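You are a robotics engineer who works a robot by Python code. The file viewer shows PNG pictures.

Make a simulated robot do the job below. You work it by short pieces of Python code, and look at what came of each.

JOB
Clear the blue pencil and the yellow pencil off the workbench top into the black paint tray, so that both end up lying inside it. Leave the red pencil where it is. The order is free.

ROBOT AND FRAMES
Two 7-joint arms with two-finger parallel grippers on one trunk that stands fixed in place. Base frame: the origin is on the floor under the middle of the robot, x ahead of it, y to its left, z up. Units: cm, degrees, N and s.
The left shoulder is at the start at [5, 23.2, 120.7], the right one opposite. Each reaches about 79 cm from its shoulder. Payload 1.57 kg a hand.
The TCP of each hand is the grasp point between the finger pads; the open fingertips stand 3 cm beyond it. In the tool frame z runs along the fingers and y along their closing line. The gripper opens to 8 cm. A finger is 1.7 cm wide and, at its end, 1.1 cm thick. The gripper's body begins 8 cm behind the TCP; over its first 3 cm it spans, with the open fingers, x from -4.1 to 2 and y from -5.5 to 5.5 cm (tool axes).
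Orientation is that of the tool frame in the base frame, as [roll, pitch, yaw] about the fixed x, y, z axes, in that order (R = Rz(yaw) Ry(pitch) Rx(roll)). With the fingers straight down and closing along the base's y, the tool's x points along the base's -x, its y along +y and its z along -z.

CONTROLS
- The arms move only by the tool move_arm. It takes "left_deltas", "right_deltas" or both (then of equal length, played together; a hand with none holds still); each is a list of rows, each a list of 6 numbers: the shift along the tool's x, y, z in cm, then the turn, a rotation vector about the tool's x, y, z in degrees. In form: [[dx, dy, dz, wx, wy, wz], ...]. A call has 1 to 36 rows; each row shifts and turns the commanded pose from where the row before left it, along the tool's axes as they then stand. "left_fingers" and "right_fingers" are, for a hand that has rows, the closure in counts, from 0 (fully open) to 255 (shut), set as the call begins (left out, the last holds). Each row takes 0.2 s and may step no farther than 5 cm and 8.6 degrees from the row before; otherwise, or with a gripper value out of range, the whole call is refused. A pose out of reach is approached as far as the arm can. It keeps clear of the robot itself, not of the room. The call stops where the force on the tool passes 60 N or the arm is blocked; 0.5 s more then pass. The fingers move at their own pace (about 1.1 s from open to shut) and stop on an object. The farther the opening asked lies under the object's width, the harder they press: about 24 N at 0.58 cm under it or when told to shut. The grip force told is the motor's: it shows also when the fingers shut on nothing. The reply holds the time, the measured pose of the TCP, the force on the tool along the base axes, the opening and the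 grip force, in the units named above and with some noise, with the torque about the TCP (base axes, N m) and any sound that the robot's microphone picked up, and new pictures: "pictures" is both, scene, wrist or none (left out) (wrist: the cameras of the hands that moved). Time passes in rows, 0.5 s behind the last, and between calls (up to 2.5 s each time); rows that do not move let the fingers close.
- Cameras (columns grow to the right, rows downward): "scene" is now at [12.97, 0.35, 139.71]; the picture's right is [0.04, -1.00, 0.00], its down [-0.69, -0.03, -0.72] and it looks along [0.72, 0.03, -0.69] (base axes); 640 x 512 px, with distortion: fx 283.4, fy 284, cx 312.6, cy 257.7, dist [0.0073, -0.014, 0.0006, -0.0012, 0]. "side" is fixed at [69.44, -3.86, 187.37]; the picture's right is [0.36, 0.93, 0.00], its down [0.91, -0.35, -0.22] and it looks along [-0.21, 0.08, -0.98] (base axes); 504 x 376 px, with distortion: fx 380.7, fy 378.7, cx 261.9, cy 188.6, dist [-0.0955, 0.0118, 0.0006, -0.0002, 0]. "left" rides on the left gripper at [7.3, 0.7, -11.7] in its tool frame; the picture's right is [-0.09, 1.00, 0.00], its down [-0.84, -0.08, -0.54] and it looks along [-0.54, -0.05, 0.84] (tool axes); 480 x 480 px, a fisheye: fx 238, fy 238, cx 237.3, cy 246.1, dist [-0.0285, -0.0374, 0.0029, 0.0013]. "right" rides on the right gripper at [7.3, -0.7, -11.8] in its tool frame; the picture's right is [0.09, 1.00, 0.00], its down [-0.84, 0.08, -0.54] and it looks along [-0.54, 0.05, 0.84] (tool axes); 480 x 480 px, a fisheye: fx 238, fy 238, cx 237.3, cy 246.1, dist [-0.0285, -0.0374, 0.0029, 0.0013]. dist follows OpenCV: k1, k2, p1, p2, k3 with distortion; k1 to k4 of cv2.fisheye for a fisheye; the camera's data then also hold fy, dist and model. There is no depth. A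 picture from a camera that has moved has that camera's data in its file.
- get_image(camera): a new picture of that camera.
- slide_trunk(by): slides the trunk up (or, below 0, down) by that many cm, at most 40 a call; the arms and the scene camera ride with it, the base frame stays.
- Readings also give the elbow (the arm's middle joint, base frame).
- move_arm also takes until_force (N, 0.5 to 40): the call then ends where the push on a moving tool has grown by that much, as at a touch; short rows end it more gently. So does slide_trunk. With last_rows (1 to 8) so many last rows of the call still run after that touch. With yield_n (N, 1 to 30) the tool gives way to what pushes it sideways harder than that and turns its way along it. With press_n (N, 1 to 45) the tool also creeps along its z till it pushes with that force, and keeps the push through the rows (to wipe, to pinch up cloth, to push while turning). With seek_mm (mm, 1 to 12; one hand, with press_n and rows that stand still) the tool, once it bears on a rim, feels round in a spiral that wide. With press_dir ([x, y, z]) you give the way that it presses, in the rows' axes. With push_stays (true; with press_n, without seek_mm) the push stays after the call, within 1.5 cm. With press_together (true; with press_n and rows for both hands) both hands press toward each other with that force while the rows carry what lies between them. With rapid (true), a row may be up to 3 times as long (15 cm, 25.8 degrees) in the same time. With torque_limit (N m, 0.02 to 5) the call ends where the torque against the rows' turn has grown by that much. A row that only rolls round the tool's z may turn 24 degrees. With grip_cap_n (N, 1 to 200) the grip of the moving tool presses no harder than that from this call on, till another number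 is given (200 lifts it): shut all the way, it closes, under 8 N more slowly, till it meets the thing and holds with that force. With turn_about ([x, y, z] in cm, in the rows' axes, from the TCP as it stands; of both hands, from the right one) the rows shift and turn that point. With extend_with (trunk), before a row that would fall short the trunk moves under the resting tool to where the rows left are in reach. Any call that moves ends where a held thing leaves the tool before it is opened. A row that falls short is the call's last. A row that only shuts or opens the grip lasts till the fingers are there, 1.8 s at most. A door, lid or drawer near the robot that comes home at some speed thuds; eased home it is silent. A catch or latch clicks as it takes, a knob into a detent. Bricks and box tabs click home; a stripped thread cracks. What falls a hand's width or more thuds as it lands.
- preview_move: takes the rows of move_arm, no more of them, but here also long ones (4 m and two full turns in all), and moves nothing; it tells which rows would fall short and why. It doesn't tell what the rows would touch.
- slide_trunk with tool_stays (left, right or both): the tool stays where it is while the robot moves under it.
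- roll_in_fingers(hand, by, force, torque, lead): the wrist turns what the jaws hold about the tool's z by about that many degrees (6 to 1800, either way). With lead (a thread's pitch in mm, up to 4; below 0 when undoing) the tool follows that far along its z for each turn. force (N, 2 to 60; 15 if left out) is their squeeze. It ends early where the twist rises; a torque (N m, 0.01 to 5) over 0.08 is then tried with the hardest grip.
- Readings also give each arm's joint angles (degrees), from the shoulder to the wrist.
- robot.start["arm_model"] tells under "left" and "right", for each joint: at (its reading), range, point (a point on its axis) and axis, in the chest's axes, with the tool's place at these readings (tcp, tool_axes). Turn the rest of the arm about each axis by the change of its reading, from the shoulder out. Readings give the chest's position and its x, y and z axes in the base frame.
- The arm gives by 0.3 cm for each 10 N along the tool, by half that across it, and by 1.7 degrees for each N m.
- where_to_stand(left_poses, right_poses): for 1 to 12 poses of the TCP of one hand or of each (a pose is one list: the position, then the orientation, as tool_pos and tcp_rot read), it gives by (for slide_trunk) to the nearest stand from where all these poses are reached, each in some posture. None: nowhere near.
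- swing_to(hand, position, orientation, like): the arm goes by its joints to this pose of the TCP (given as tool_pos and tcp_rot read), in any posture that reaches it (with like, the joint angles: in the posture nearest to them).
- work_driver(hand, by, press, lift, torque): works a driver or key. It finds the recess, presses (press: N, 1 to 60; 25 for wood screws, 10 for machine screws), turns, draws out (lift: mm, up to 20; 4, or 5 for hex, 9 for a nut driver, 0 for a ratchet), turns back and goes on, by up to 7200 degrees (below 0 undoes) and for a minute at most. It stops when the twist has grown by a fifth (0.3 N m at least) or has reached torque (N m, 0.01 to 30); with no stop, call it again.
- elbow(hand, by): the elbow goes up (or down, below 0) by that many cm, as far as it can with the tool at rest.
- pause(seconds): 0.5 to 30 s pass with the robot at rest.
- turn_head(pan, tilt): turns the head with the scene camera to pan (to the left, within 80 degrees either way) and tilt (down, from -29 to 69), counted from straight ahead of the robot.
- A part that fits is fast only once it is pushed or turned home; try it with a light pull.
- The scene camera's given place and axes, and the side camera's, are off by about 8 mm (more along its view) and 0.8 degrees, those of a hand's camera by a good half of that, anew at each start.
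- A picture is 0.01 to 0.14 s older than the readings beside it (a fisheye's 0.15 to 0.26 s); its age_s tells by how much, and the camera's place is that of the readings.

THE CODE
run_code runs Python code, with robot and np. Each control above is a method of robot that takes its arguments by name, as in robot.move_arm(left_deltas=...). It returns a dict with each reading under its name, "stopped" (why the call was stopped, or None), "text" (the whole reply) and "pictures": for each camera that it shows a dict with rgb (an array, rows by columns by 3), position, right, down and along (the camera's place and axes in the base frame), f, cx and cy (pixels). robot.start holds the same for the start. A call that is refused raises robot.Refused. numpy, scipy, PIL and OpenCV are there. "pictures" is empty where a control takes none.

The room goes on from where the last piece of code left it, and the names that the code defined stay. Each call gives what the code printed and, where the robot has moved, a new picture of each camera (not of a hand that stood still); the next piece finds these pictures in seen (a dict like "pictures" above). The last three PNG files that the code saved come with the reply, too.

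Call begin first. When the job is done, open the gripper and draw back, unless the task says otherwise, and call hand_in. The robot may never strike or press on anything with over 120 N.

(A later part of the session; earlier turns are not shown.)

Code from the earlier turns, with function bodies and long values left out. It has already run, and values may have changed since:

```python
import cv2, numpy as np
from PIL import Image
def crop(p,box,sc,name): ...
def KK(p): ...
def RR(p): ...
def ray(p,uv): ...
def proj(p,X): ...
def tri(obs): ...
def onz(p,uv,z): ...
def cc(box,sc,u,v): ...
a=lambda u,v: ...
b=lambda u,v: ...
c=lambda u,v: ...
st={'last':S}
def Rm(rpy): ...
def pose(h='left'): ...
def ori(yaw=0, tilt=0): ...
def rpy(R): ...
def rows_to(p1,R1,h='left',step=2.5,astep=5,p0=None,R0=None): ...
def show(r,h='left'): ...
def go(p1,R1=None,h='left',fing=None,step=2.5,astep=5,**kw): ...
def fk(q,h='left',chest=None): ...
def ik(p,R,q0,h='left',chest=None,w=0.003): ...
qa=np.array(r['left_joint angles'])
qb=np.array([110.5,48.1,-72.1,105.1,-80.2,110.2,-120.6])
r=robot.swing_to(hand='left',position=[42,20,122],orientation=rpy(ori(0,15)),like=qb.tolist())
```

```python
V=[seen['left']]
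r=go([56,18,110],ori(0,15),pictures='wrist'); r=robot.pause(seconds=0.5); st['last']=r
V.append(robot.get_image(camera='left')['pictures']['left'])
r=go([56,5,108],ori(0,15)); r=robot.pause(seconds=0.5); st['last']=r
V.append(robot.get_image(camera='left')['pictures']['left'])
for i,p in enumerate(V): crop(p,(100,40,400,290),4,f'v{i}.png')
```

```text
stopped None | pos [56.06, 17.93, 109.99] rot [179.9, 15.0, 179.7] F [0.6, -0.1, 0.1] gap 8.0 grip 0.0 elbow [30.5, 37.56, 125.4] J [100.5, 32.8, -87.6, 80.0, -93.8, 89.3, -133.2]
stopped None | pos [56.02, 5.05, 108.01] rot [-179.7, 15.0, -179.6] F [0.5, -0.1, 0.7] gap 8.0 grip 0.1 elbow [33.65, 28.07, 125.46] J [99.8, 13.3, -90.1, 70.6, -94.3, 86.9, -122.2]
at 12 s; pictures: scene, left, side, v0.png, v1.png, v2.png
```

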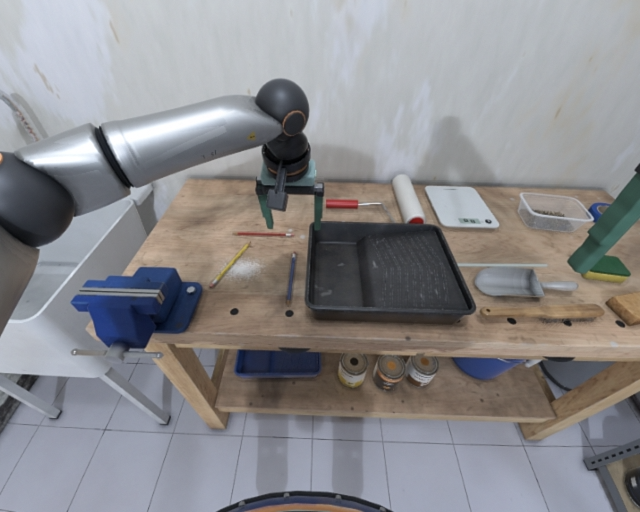

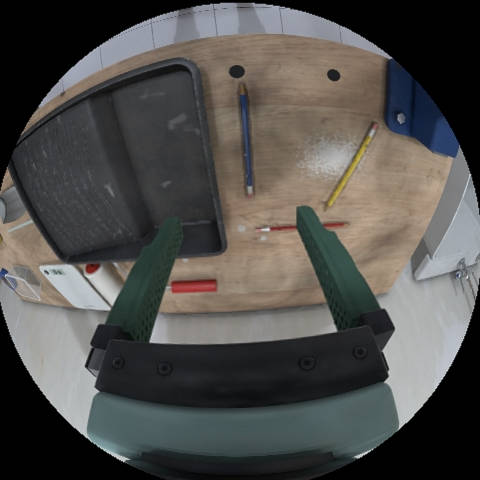

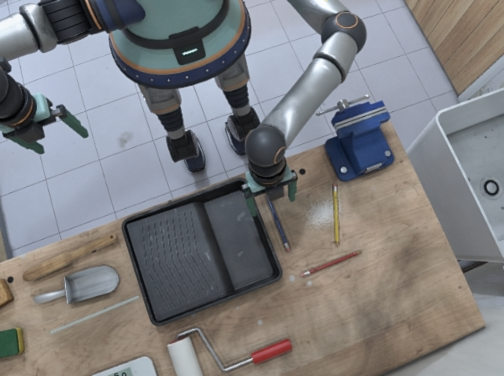

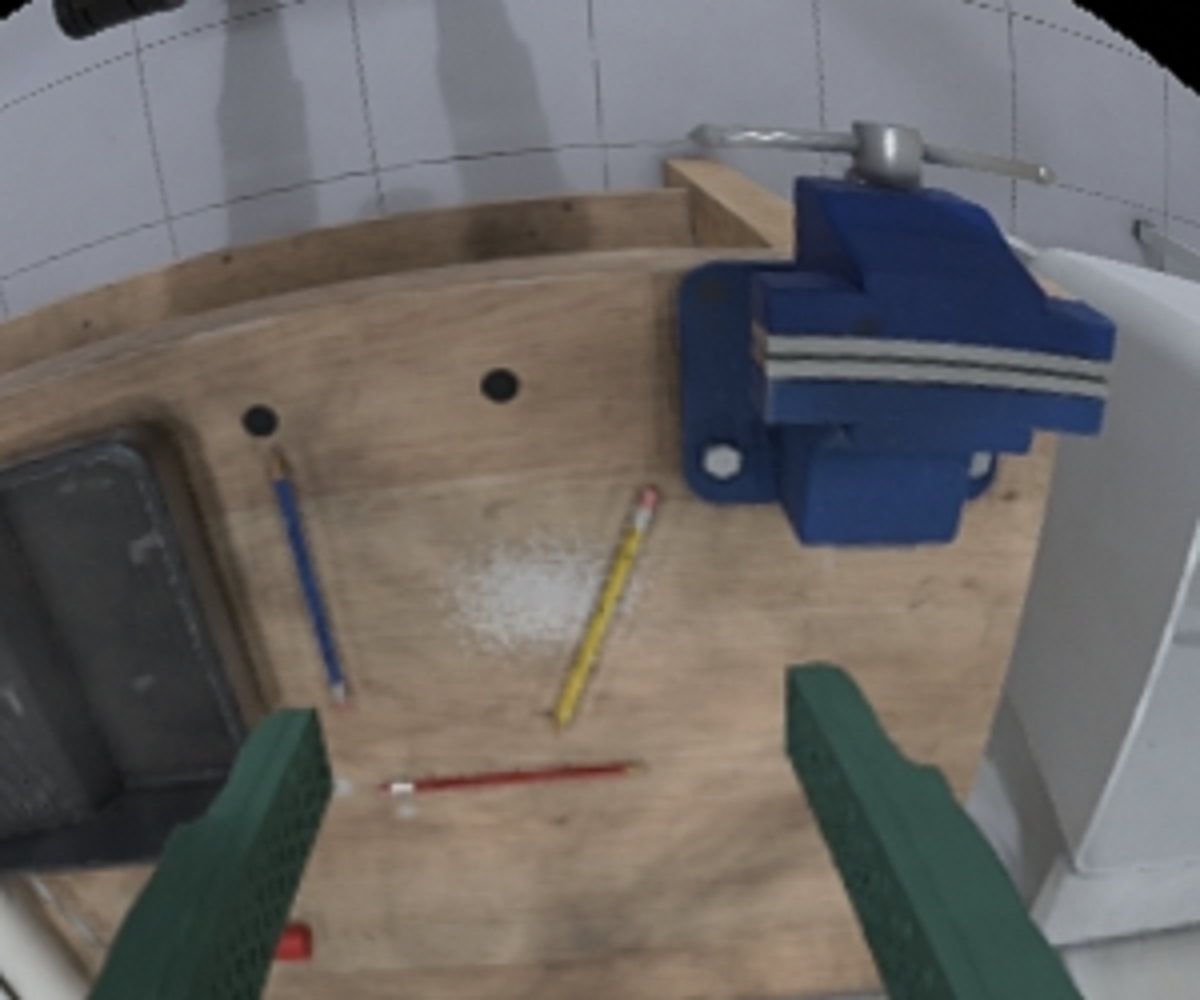

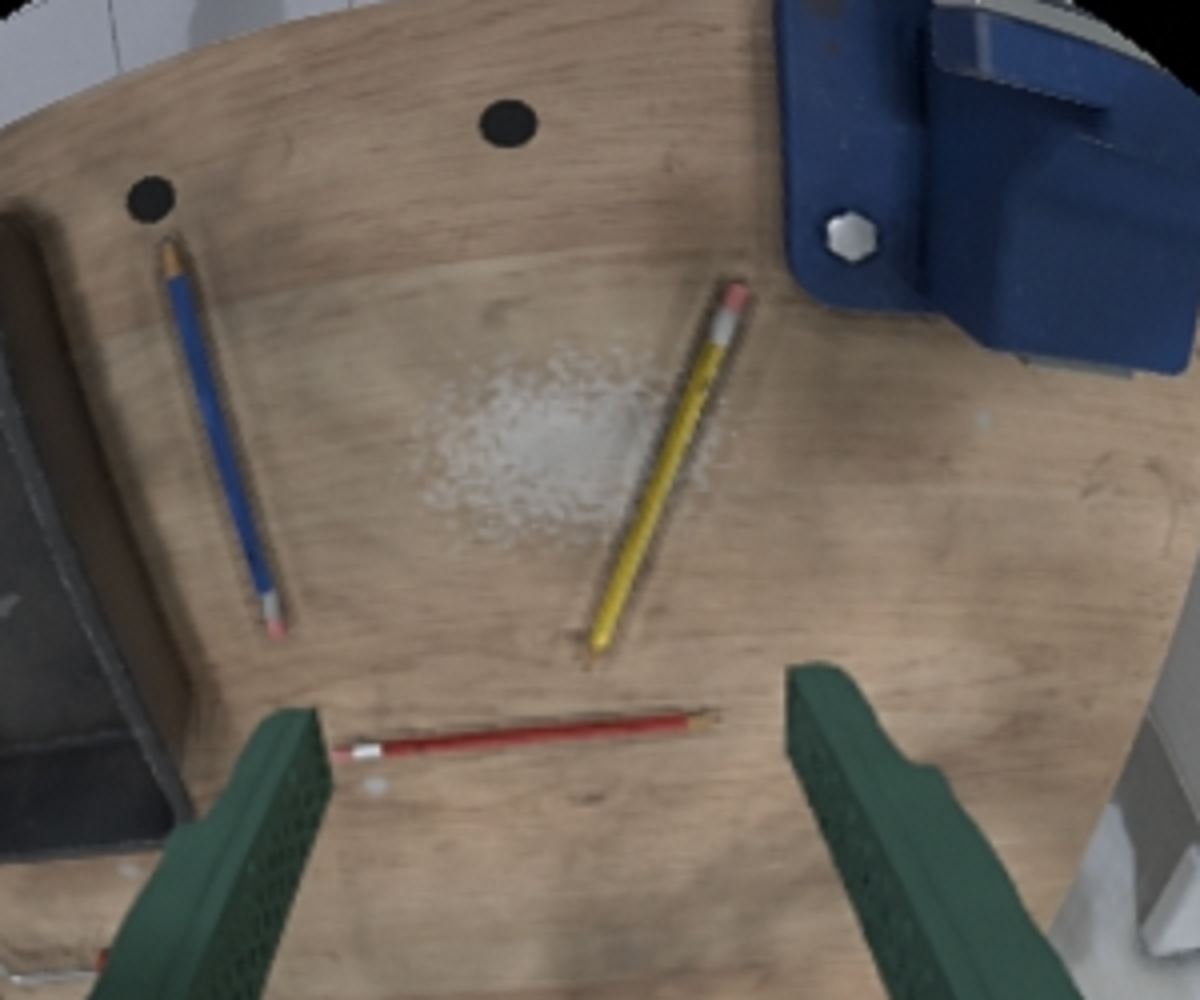

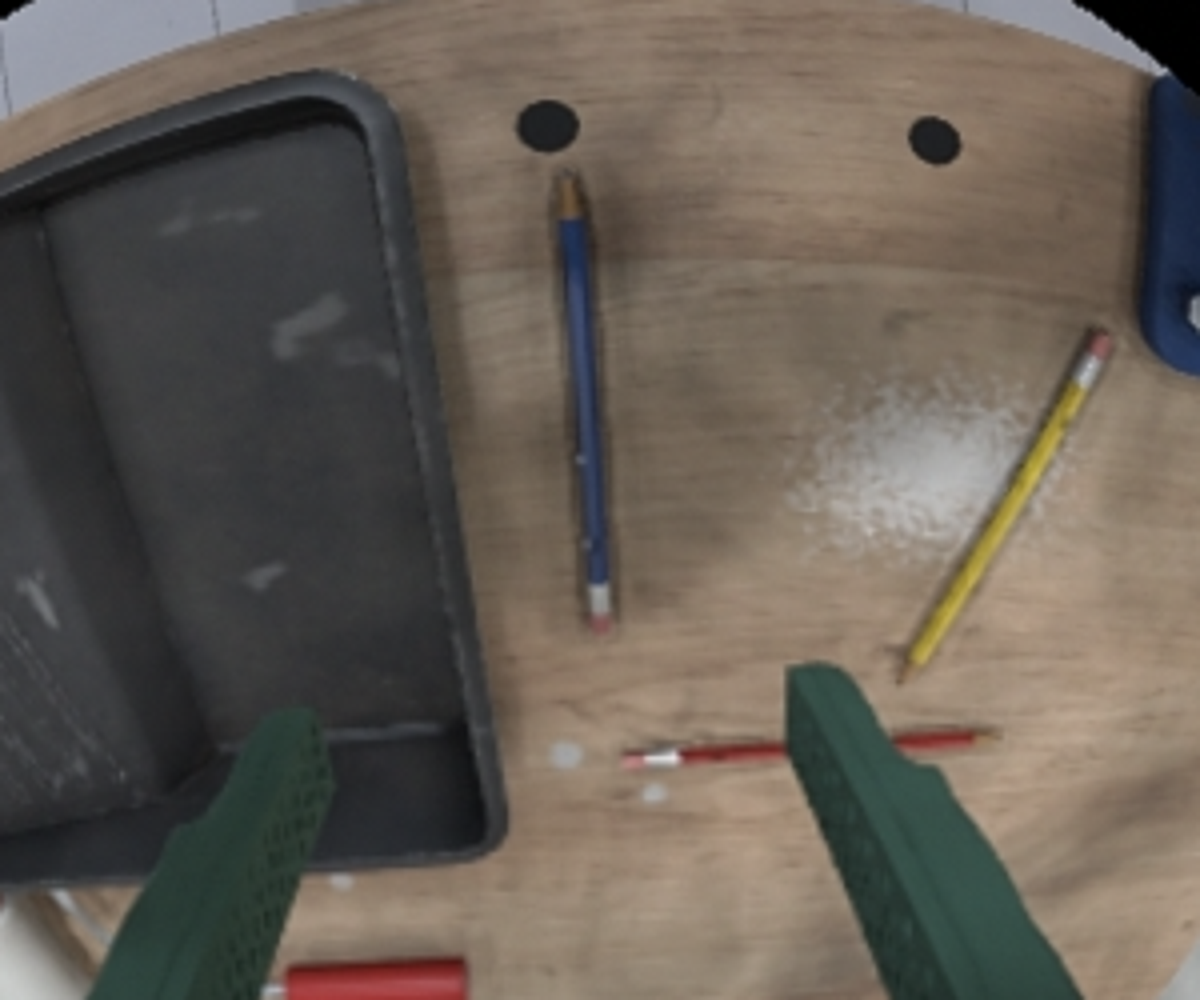

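```python
v=lambda i,u,w:(V[i],cc((100,40),4,u,w))
pts={'y_er':[v(0,651,488),v(1,739,283),v(2,1104,330)],'y_tip':[v(0,558,732),v(1,589,668),v(2,900,685)],
'y_a':[v(0,637,530),v(1,716,343),v(2,1079,388)],'y_b':[v(0,563,719),v(1,598,646),v(2,915,660)],
'b_er':[v(0,346,712),v(1,278,637),v(2,602,632)],'b_tip':[v(0,275,446),v(1,167,236),v(2,567,168)],
'b_a':[v(0,283,481),v(1,177,278),v(2,571,220)],'b_b':[v(0,336,683),v(1,267,594),v(2,598,584)],
'r_er':[v(0,380,790),v(1,333,754),v(2,623,761)],'r_tip':[v(0,650,766),v(1,720,717),v(2,1000,735)],
'hole1':[v(0,499,385),v(1,508,123),v(2,934,140)],'hole2':[v(0,260,421),v(1,151,199),v(2,548,126)],
'spot':[v(0,143,683),v(1,5,604),v(2,265,576)],'trayfar':[v(1,188,835),v(2,500,845)],
'bolt':[v(0,721,461),v(1,851,236)],'anvil':[v(0,803,543),v(1,990,348)],'anvil2':[v(0,955,541),v(1,1185,372)],'jaw':[v(0,767,378),v(1,935,5)],'jaw2':[v(0,768,423),v(1,937,67)]}
T={}
for k,o in pts.items(): T[k]=tri(o)[0]; print(k,*tri(o))
for n,uv in dict(fn_l=(360,125),fn_r=(45,210),ff_r=(222,748),ff_l=(462,730)).items(): print(n,onz(*v(2,*uv),89.5))
for uv in [(400,130),(430,350),(470,600),(507,820),(385,130),(405,350),(450,600),(485,820)]: print(uv,onz(*v(2,*uv),95))
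```

```text
y_er [54.41 24.81 88.6 ] [0.11, 0.07, 0.14]
y_tip [71.   18.77 88.15] [0.05, 0.07, 0.03]
y_a [56.75 23.98 88.73] [0.14, 0.13, 0.07]
y_b [69.67 19.18 88.36] [0.14, 0.05, 0.11]
b_er [67.21  6.34 88.74] [0.17, 0.06, 0.1]
b_tip [49.79  6.38 88.35] [0.07, 0.04, 0.09]
b_a [51.53  6.44 88.72] [0.2, 0.09, 0.17]
b_b [65.18  6.28 88.5 ] [0.14, 0.09, 0.09]
r_er [74.32  6.88 88.4 ] [0.16, 0.09, 0.07]
r_tip [74.26 24.38 88.28] [0.16, 0.08, 0.09]
hole1 [48.25 17.87 88.19] [0.08, 0.09, 0.07]
hole2 [48.28  5.97 88.19] [0.08, 0.08, 0.06]
spot [63.16 -5.74 88.63] [0.15, 0.13, 0.05]
trayfar [71.99  1.98 94.69] [0.05, 0.05]
bolt [52.04 27.97 90.93] [0.02, 0.02]
anvil [54.32 31.06 95.07] [0.01, 0.01]
anvil2 [54.14 38.56 95.23] [0.07, 0.07]
jaw [44.07 27.62 99.81] [0.42, 0.42]
jaw2 [45.83 27.61 99.85] [0.5, 0.5]
fn_l [47.31  0.73 89.5 ]
fn_r [47.1  -9.52 89.5 ]
ff_r [70.55 -9.7  89.5 ]
ff_l [70.79  0.51 89.5 ]
(400, 130) [47.35  2.58 95.  ]
(430, 350) [53.29  2.51 95.  ]
(470, 600) [60.97  2.48 95.  ]
(507, 820) [70.27  2.45 95.  ]
(385, 130) [47.28  2.25 95.  ]
(405, 350) [53.2  1.9 95. ]
(450, 600) [60.9   1.92 95.  ]
(485, 820) [70.19  1.69 95.  ]
at 12 s; pictures: none, as the robot has not moved
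```

```python
TILT=12
def tcp(tip,R): return np.array(tip,float)-3*R.apply([0,0,1])
Rb=ori(0,TILT)
r=go(tcp([57.5,6.4,98],Rb),Rb,fing=175); r=robot.pause(seconds=1); st['last']=r; show(r)
p0,R0=pose(); rows=[]
for tip in ([57.5,6.4,88.2],[57.5,6.4,99],[57.5,-6,99],[57.5,-6,88.6]):
    p1=tcp(tip,Rb); rows+=rows_to(p1,Rb,p0=p0,R0=R0,step=3); p0,R0=p1,Rb
print(robot.preview_move(left_deltas=rows)['text'])
def overlay(p,pts,box,sc,name):
    im=np.array(Image.fromarray(p['rgb']).crop(box).resize(((box[2]-box[0])*sc,(box[3]-box[1])*sc),Image.BICUBIC))
    for u in proj(p,pts):
        cv2.circle(im,(int(round((u[0]-box[0]+.5)*sc-.5)),int(round((u[1]-box[1]+.5)*sc-.5))),3,(255,0,255),-1)
    Image.fromarray(im).save(name)
def tips():
    p,R=pose(); g=st['last']['left_finger_gap']/2
    return [p+R.apply([x,y,3]) for x in(-.85,.85) for y in(-g-1.1,-g,g,g+1.1)]
p=robot.get_image(camera='left')['pictures']['left']; V.append(p)
overlay(p,tips()+[T['b_a'],T['b_b'],T['hole2']],(140,40,340,290),4,'a.png')
s=robot.get_image(camera='scene')['pictures']['scene']
overlay(s,tips(),(230,170,380,330),6,'b.png')
```

```text
stopped None | pos [56.68, 6.44, 100.89] rot [180.0, 11.8, 180.0] F [-0.3, 0.7, 0.5] gap 2.53 grip 0.1 elbow [33.99, 28.47, 121.9] J [92.9, 13.8, -92.9, 68.0, -96.2, 82.1, -125.3]
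stopped None | pos [56.7, 6.44, 100.94] rot [180.0, 11.9, 180.0] F [0.4, -0.3, 0.9] gap 2.53 grip 0.0 elbow [33.99, 28.47, 121.9] J [92.9, 13.8, -92.9, 68.0, -96.2, 82.1, -125.3]
every row is in reach
at 14 s; pictures: scene, left, side, a.png, b.png
```

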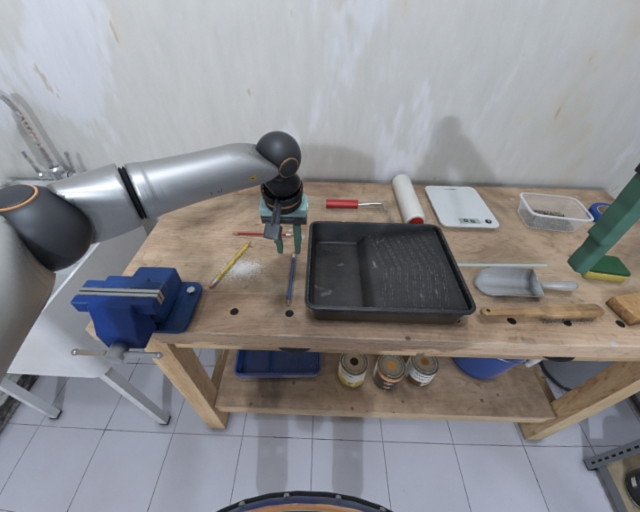

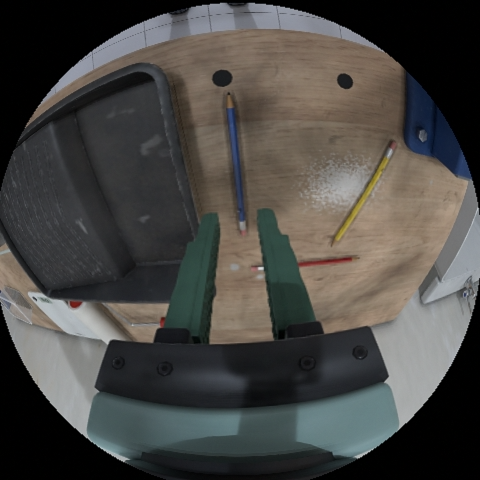

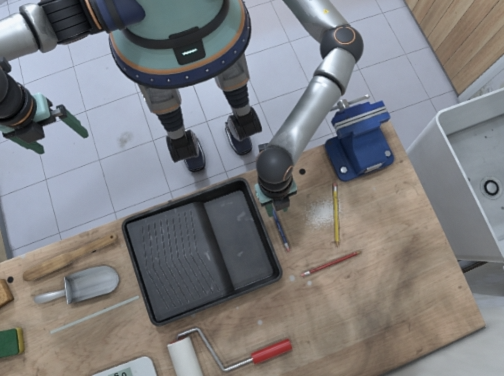

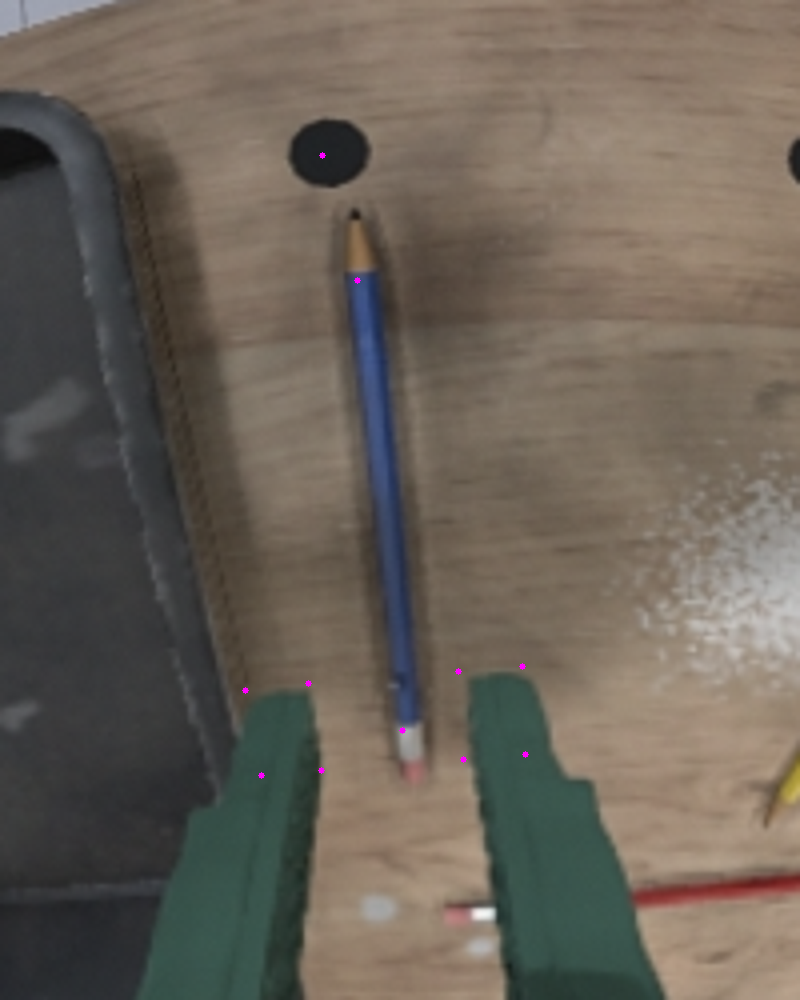

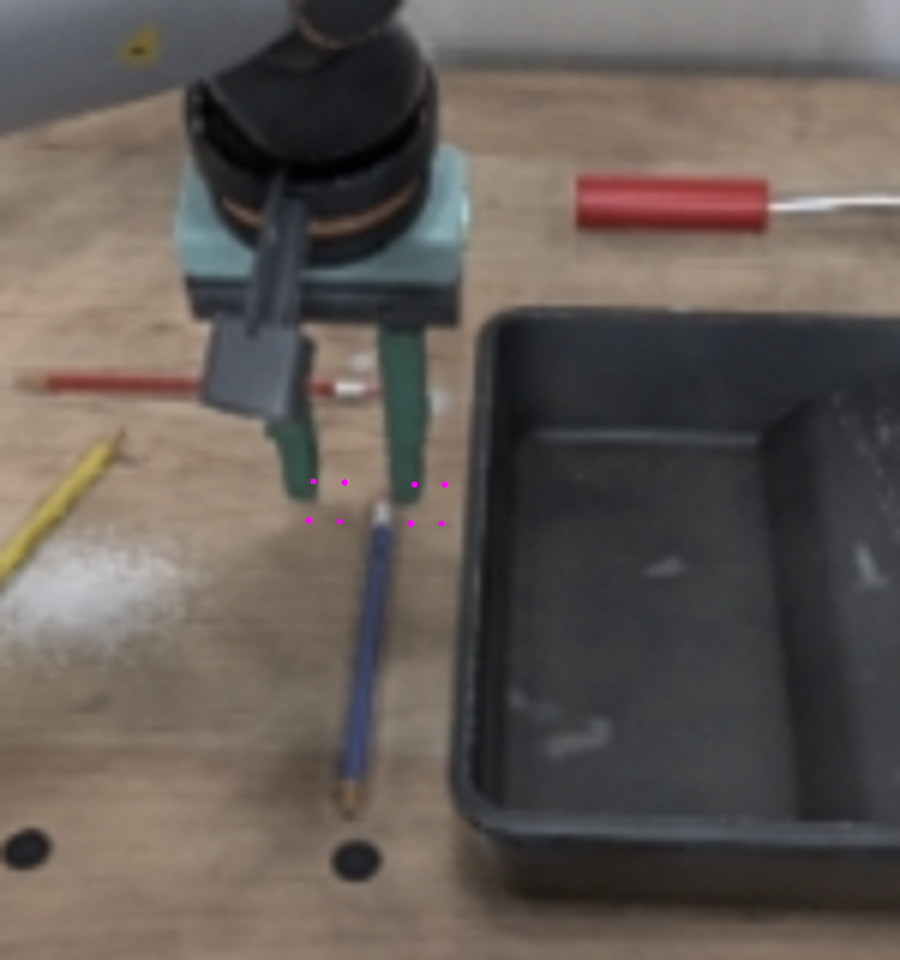

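```python
r=go(tcp([57.8,6.45,90.3],Rb),Rb,step=1.0,until_force=4); r=robot.pause(seconds=0.5); st['last']=r; show(r)
p=robot.get_image(camera='left')['pictures']['left']; V.append(p)
overlay(p,tips()+[T['b_a'],T['b_b'],T['hole2']],(140,70,340,320),4,'a.png')
s=robot.get_image(camera='scene')['pictures']['scene']
crop(s,(230,170,380,330),6,'b.png')
```

```text
stopped stopped in row 5 (left hand): the force on the tool changed by as much as was asked; the commanded pose now lies on the row's line, as far along as the tool got | pos [57.18, 6.49, 97.58] rot [-179.9, 11.9, 180.0] F [-0.3, 0.2, 1.3] gap 2.53 grip 0.0 elbow [34.16, 28.28, 120.16] J [89.7, 13.2, -94.3, 66.3, -98.1, 78.8, -125.8]
stopped None | pos [57.18, 6.48, 97.58] rot [180.0, 11.8, 180.0] F [0.5, 0.5, 0.9] gap 2.53 grip 0.0 elbow [34.07, 28.0, 120.29] J [89.7, 13.2, -94.3, 66.3, -98.1, 78.8, -125.8]
at 17 s; pictures: scene, left, side, a.png, b.png
```

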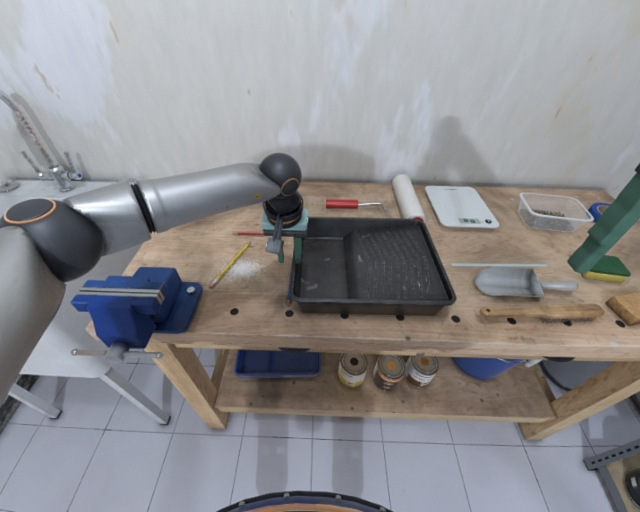

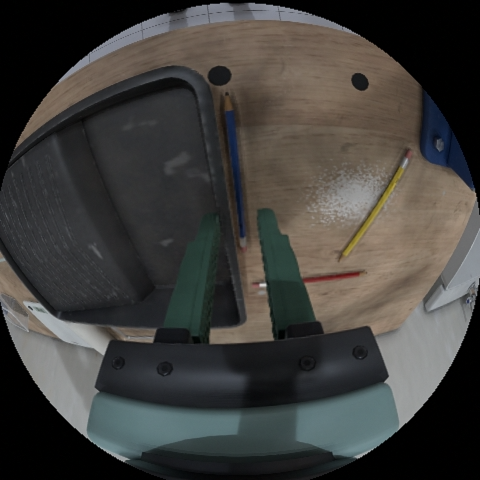

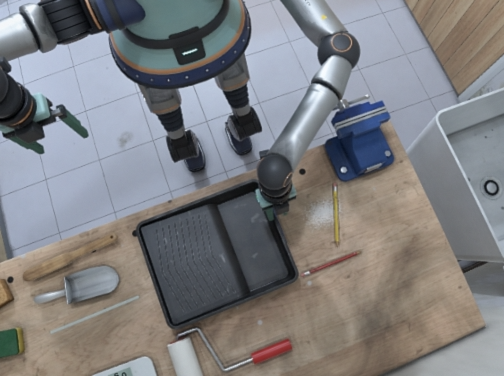

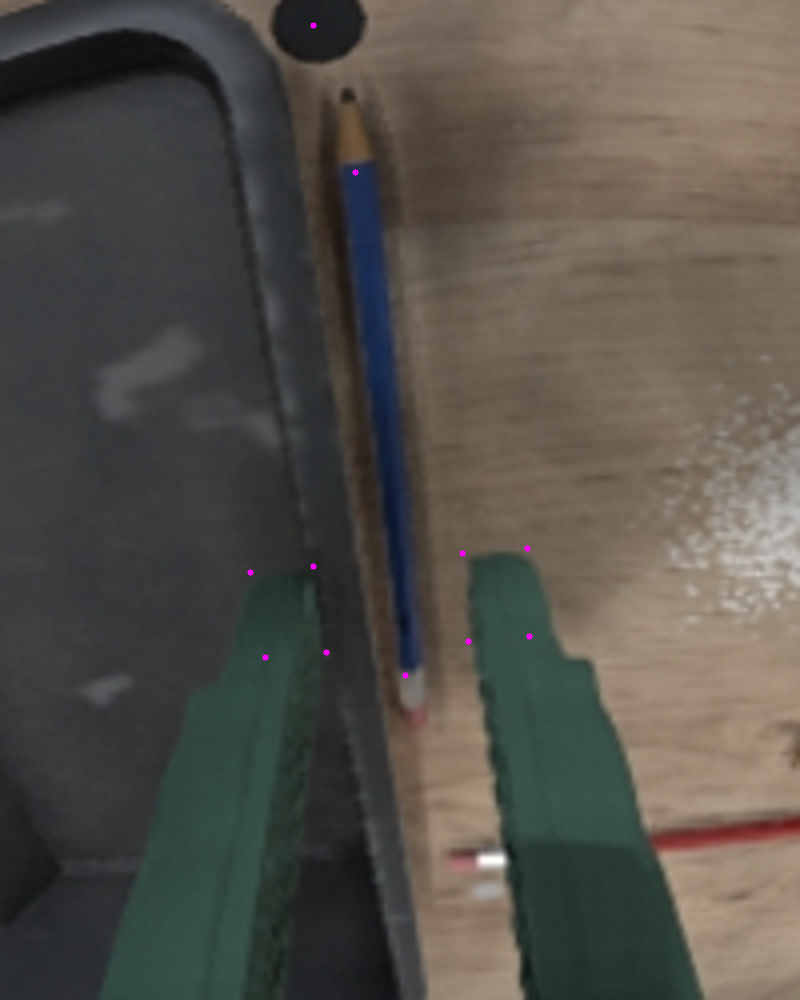

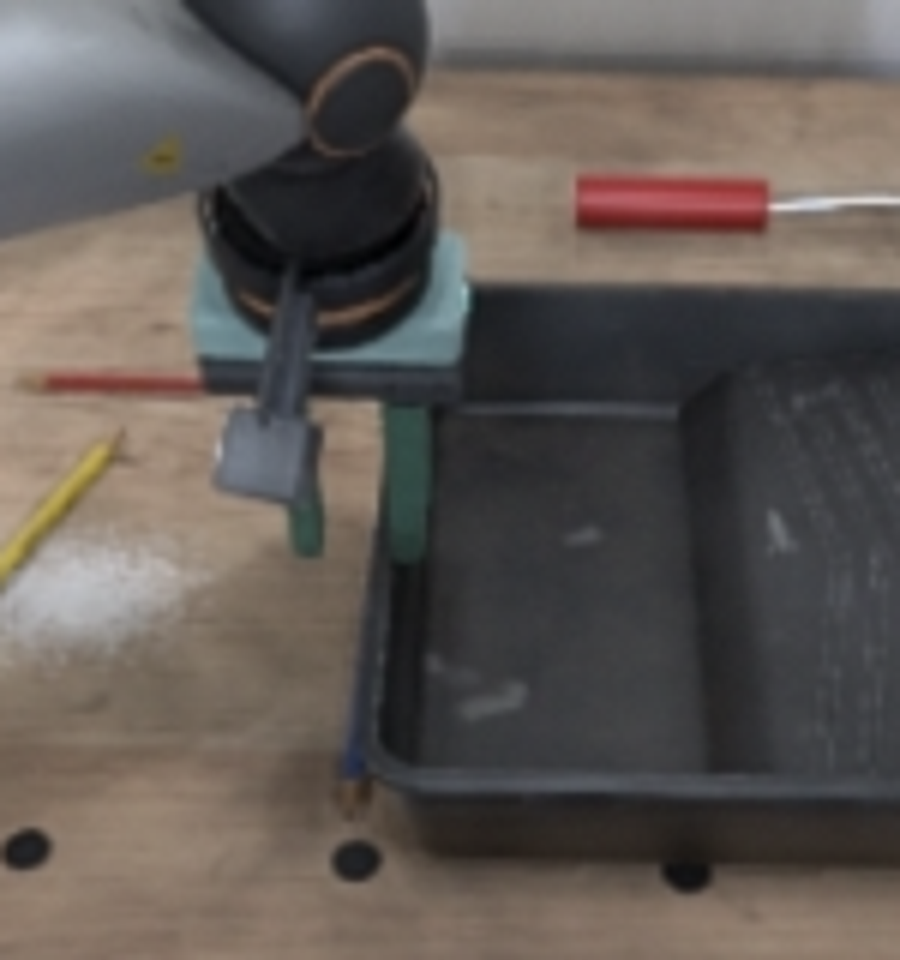

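```python
print(r['text'])
p0,_=pose()
r=go(p0+[0,0,7],Rb,step=1.0,until_force=6); r=robot.pause(seconds=1); st['last']=r; show(r)
W=[robot.get_image(camera='left')['pictures']['left']]
r=go([55.5,-3,107],Rb); r=robot.pause(seconds=1); st['last']=r
W.append(robot.get_image(camera='left')['pictures']['left'])
r=go([56,15,107],Rb); r=robot.pause(seconds=1); st['last']=r
W.append(robot.get_image(camera='left')['pictures']['left'])
for i,p in enumerate(W): crop(p,(80,40,380,320),4,f'v{i}.png')
```

```text
t: 16.7
left_tool_pos: [57.18, 6.48, 97.58]
left_tcp_rot: [180.0, 11.8, 180.0]
left_ft_force: [0.5, 0.5, 0.9]
left_mean force: [-0.22, -0.1, 0.72]
left_ft_torque: [-0.05, 0.04, 0.01]
left_finger_gap: 2.53
left_grasp_force: 0.0
left_joint angles: [89.7, 13.2, -94.3, 66.3, -98.1, 78.8, -125.8]
left_elbow: [34.07, 28.0, 120.29]
right_tool_pos: [32.89, -30.07, 123.04]
right_tcp_rot: [179.9, 0.1, 179.9]
right_ft_force: [-0.5, -0.6, 0.5]
right_mean force: [-0.08, 0.19, 0.07]
right_ft_torque: [0.02, -0.01, 0.03]
right_finger_gap: 7.99
right_grasp_force: 0.1
right_joint angles: [135.5, 63.6, -96.5, 108.5, -58.1, 115.0, -128.8]
right_elbow: [15.6, -48.59, 130.89]
trunk travel left (down, up): [-37.3, 7.0]
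chest position: [0.01, -0.02, 120.45]
chest axes: [[1.0, 0.0, 0.0001], [0.0, 1.0, 0.0], [-0.0001, 0.0, 1.0]]
head pan, tilt: [2.2, 43.9]
stopped None | pos [57.04, 6.34, 104.53] rot [180.0, 11.9, 180.0] F [0.6, 0.1, -0.2] gap 2.53 grip 0.0 elbow [33.85, 27.91, 123.56] J [96.2, 12.9, -91.0, 65.4, -94.1, 85.6, -127.3]
stopped None | pos [57.04, 6.31, 104.5] rot [180.0, 11.9, 180.0] F [-0.4, 0.2, 0.1] gap 2.53 grip 0.1 elbow [33.84, 27.94, 123.5] J [96.2, 12.8, -91.0, 65.4, -94.1, 85.6, -127.3]
stopped None | pos [55.43, -3.15, 107.06] rot [179.9, 12.4, 180.0] F [0.1, -0.5, 0.5] gap 2.53 grip 0.0 elbow [34.11, 19.77, 125.05] J [98.8, -2.8, -89.9, 54.2, -93.0, 88.3, -123.1]
stopped None | pos [56.08, 15.1, 107.19] rot [-179.8, 12.0, 179.7] F [-0.4, 0.6, -0.2] gap 2.53 grip 0.0 elbow [31.42, 35.37, 124.43] J [98.5, 28.1, -89.3, 76.6, -92.6, 88.2, -131.6]
at 26 s; pictures: scene, left, side, v0.png, v1.png, v2.png
```

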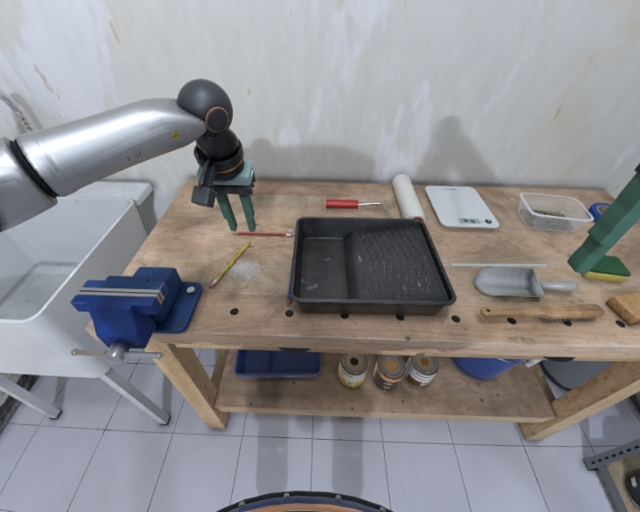

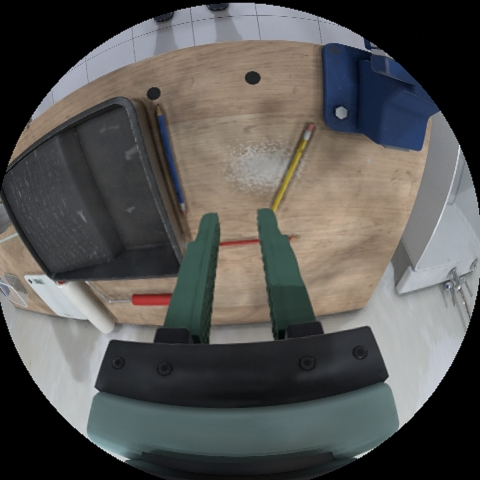

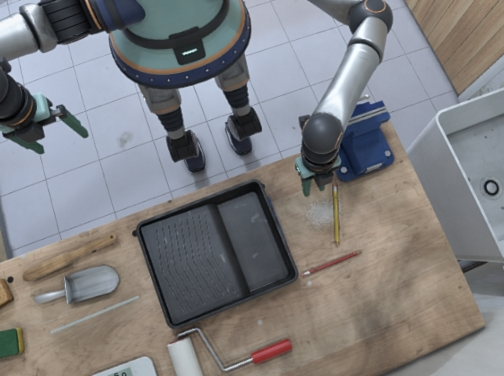

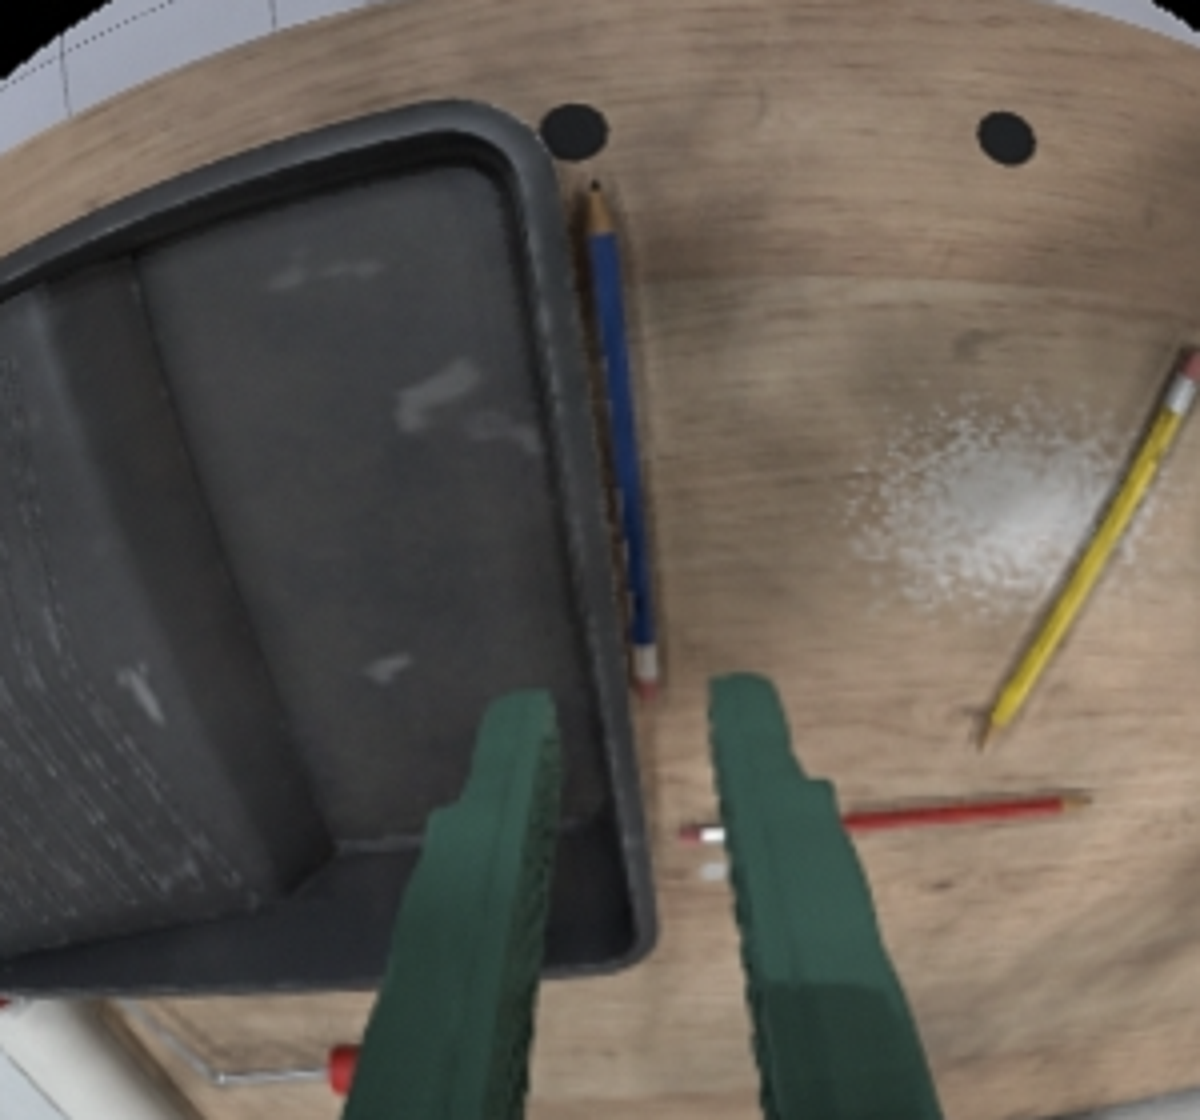

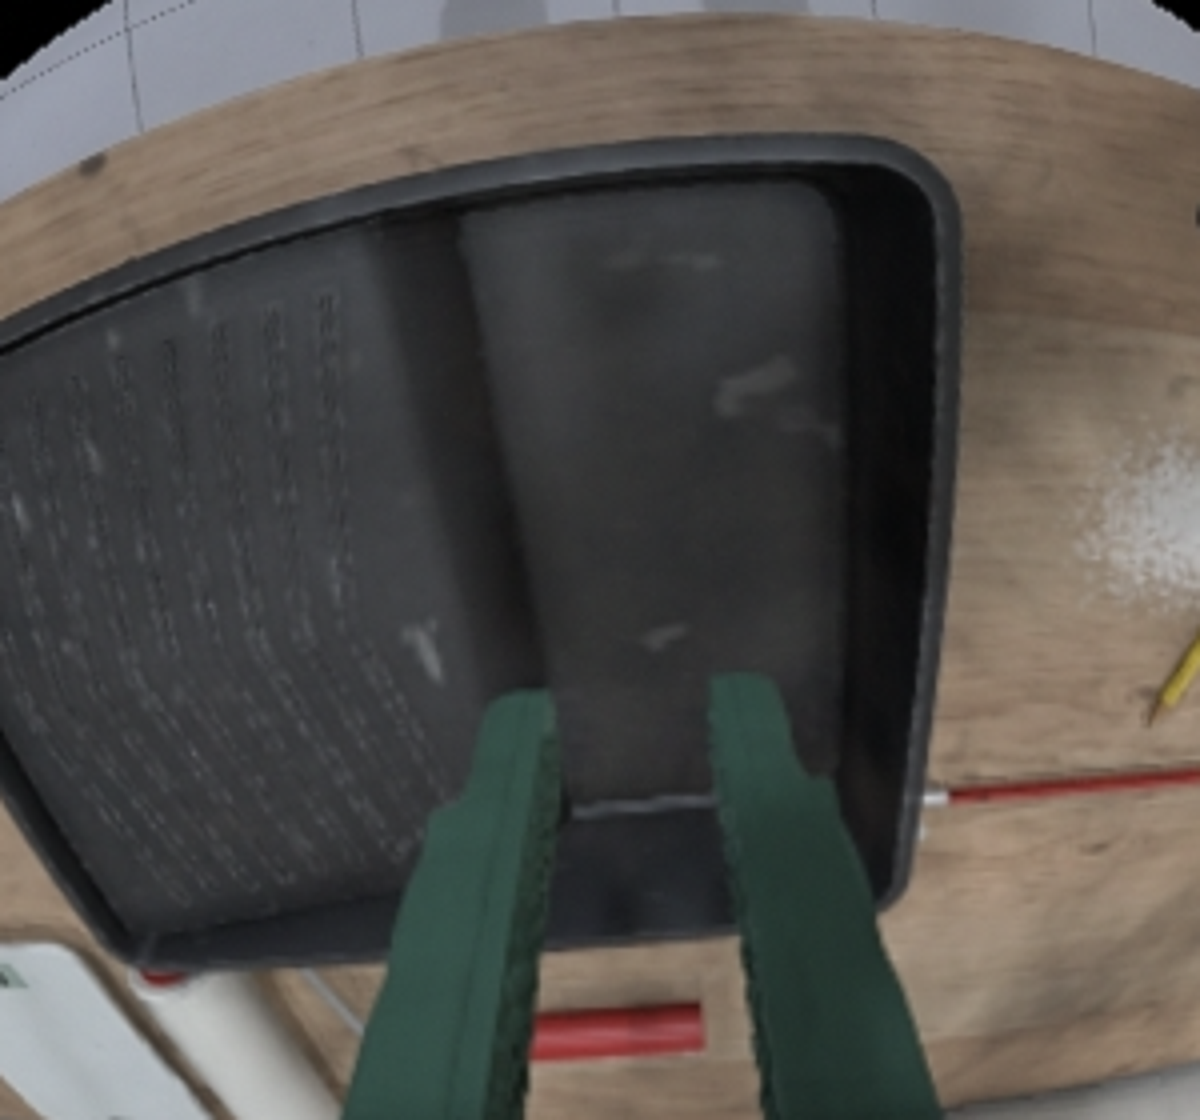

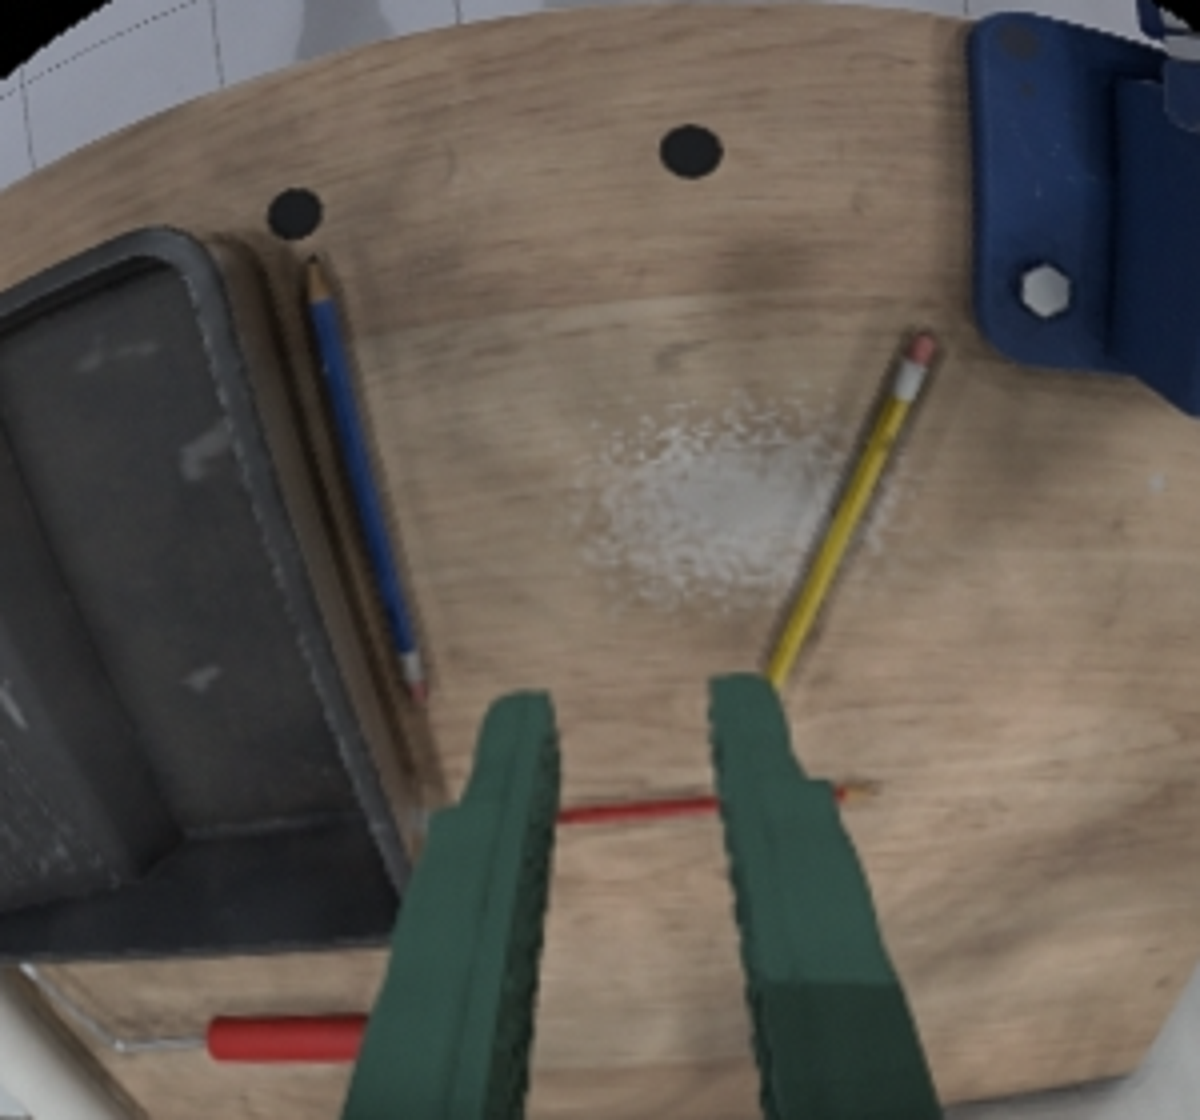

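```python
w=lambda i,u,vv:(W[i],cc((80,40),4,u,vv))
pts={'spot':[w(0,387,667),w(1,662,636),w(2,202,678)],'floor_fr':[w(0,333,850),w(1,570,815),w(2,185,836)],
'b_tip':[w(0,595,182),w(2,312,256)],'b_er':[w(0,648,698),w(2,420,700)],'b_a':[w(0,601,234),w(2,322,303)],'b_b':[w(0,643,645),w(2,407,654)],
'hole2':[w(0,574,131),w(2,295,213)],'y_a':[w(0,1175,411),w(2,903,400)],'spot2':[w(0,410,418),w(1,728,405),w(2,192,467)]}
for k,o in pts.items(): print(k,*tri(o))
print('old spot2',onz(*v(2,285,348),88.6))
for z in (94.3,94.7):
  print(z)
  for i,uvs in [(0,[(557,200),(590,400),(625,650),(657,920)]),(1,[(961,230),(958,450),(935,700),(912,870)]),(2,[(228,310),(275,480),(340,680),(410,870)])]:
    print(i,[onz(*w(i,*uv),z)[:2].tolist() for uv in uvs])
print('base',[onz(*w(2,*uv),88.2)[:2].tolist() for uv in [(270,310),(310,450),(365,620),(415,780)]])
print('floor',[onz(*w(1,*uv),88.6)[:2].tolist() for uv in [(465,215),(835,200),(845,500),(835,760),(570,815),(520,500)]])
print('nearrim',[onz(*w(1,*uv),94.6)[:2].tolist() for uv in [(200,248),(500,158),(800,132)]],'far',[onz(*w(1,*uv),94.6)[:2].tolist() for uv in [(200,970),(600,945)]])
```

```text
spot [65.04 -2.47 88.36] [0.03, 0.11, 0.11]
floor_fr [73.39 -6.98 88.55] [0.05, 0.07, 0.08]
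b_tip [49.93  6.35 88.5 ] [0.02, 0.02]
b_er [67.42  6.26 88.49] [0.07, 0.07]
b_a [51.55  6.36 88.51] [0.07, 0.07]
b_b [65.21  6.28 88.51] [0.09, 0.09]
hole2 [48.34  5.95 88.11] [0.02, 0.02]
y_a [56.88 24.19 88.39] [0.1, 0.1]
spot2 [56.28  0.27 88.34] [0.03, 0.07, 0.04]
old spot2 [54.5  -2.98 88.6 ]
94.3
0 [[49.74, 5.69], [54.51, 5.86], [61.35, 5.98], [72.14, 6.01]]
1 [[49.25, 5.69], [55.48, 5.83], [64.0, 5.92], [71.96, 6.07]]
2 [[50.12, 5.74], [55.28, 5.78], [62.19, 5.84], [70.8, 5.9]]
94.7
0 [[49.7, 5.72], [54.37, 5.88], [61.08, 6.0], [71.66, 6.03]]
1 [[49.19, 5.55], [55.31, 5.68], [63.68, 5.78], [71.5, 5.92]]
2 [[50.06, 5.92], [55.13, 5.96], [61.92, 6.01], [70.38, 6.08]]
base [[51.46, 4.5], [56.74, 4.67], [63.78, 4.93], [71.79, 4.93]]
floor [[48.91, -6.9], [49.32, 3.78], [59.74, 4.01], [71.35, 4.08], [73.24, -6.95], [58.81, -6.67]]
nearrim [[47.4, -12.51], [46.93, -4.97], [46.79, 1.76]] far [[74.82, -23.28], [74.48, -5.82]]
at 26 s; pictures: none, as the robot has not moved
```

```python
r=go(tcp([59.5,5.5,99],Rb),Rb); r=robot.pause(seconds=0.5); st['last']=r
r=go(tcp([59.5,5.5,96],Rb),Rb,step=0.7,until_force=3); r=robot.pause(seconds=0.5); st['last']=r; show(r)
p=robot.get_image(camera='left')['pictures']['left']
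overlay(p,tips()+[[x,y,94.6] for x in (50,55,59.5,65,71) for y in (5.1,5.9)],(140,60,340,340),4,'a.png')
```

```text
stopped None | pos [59.14, 5.66, 101.75] rot [179.9, 11.7, -179.6] F [0.3, 0.0, 0.7] gap 2.53 grip 0.0 elbow [33.95, 25.33, 121.86] J [93.0, 8.2, -91.6, 56.5, -95.8, 83.0, -130.8]
stopped None | pos [58.7, 5.44, 98.88] rot [-179.9, 11.9, 179.9] F [0.1, 0.3, -0.6] gap 2.53 grip 0.0 elbow [34.49, 25.97, 120.52] J [90.4, 9.1, -92.8, 58.7, -97.3, 80.2, -129.6]
stopped None | pos [58.69, 5.44, 98.89] rot [-179.9, 11.9, 179.9] F [-0.5, 0.2, -0.1] gap 2.53 grip 0.1 elbow [34.49, 25.97, 120.52] J [90.4, 9.1, -92.8, 58.6, -97.3, 80.2, -129.6]
at 30 s; pictures: scene, left, side, a.png
```

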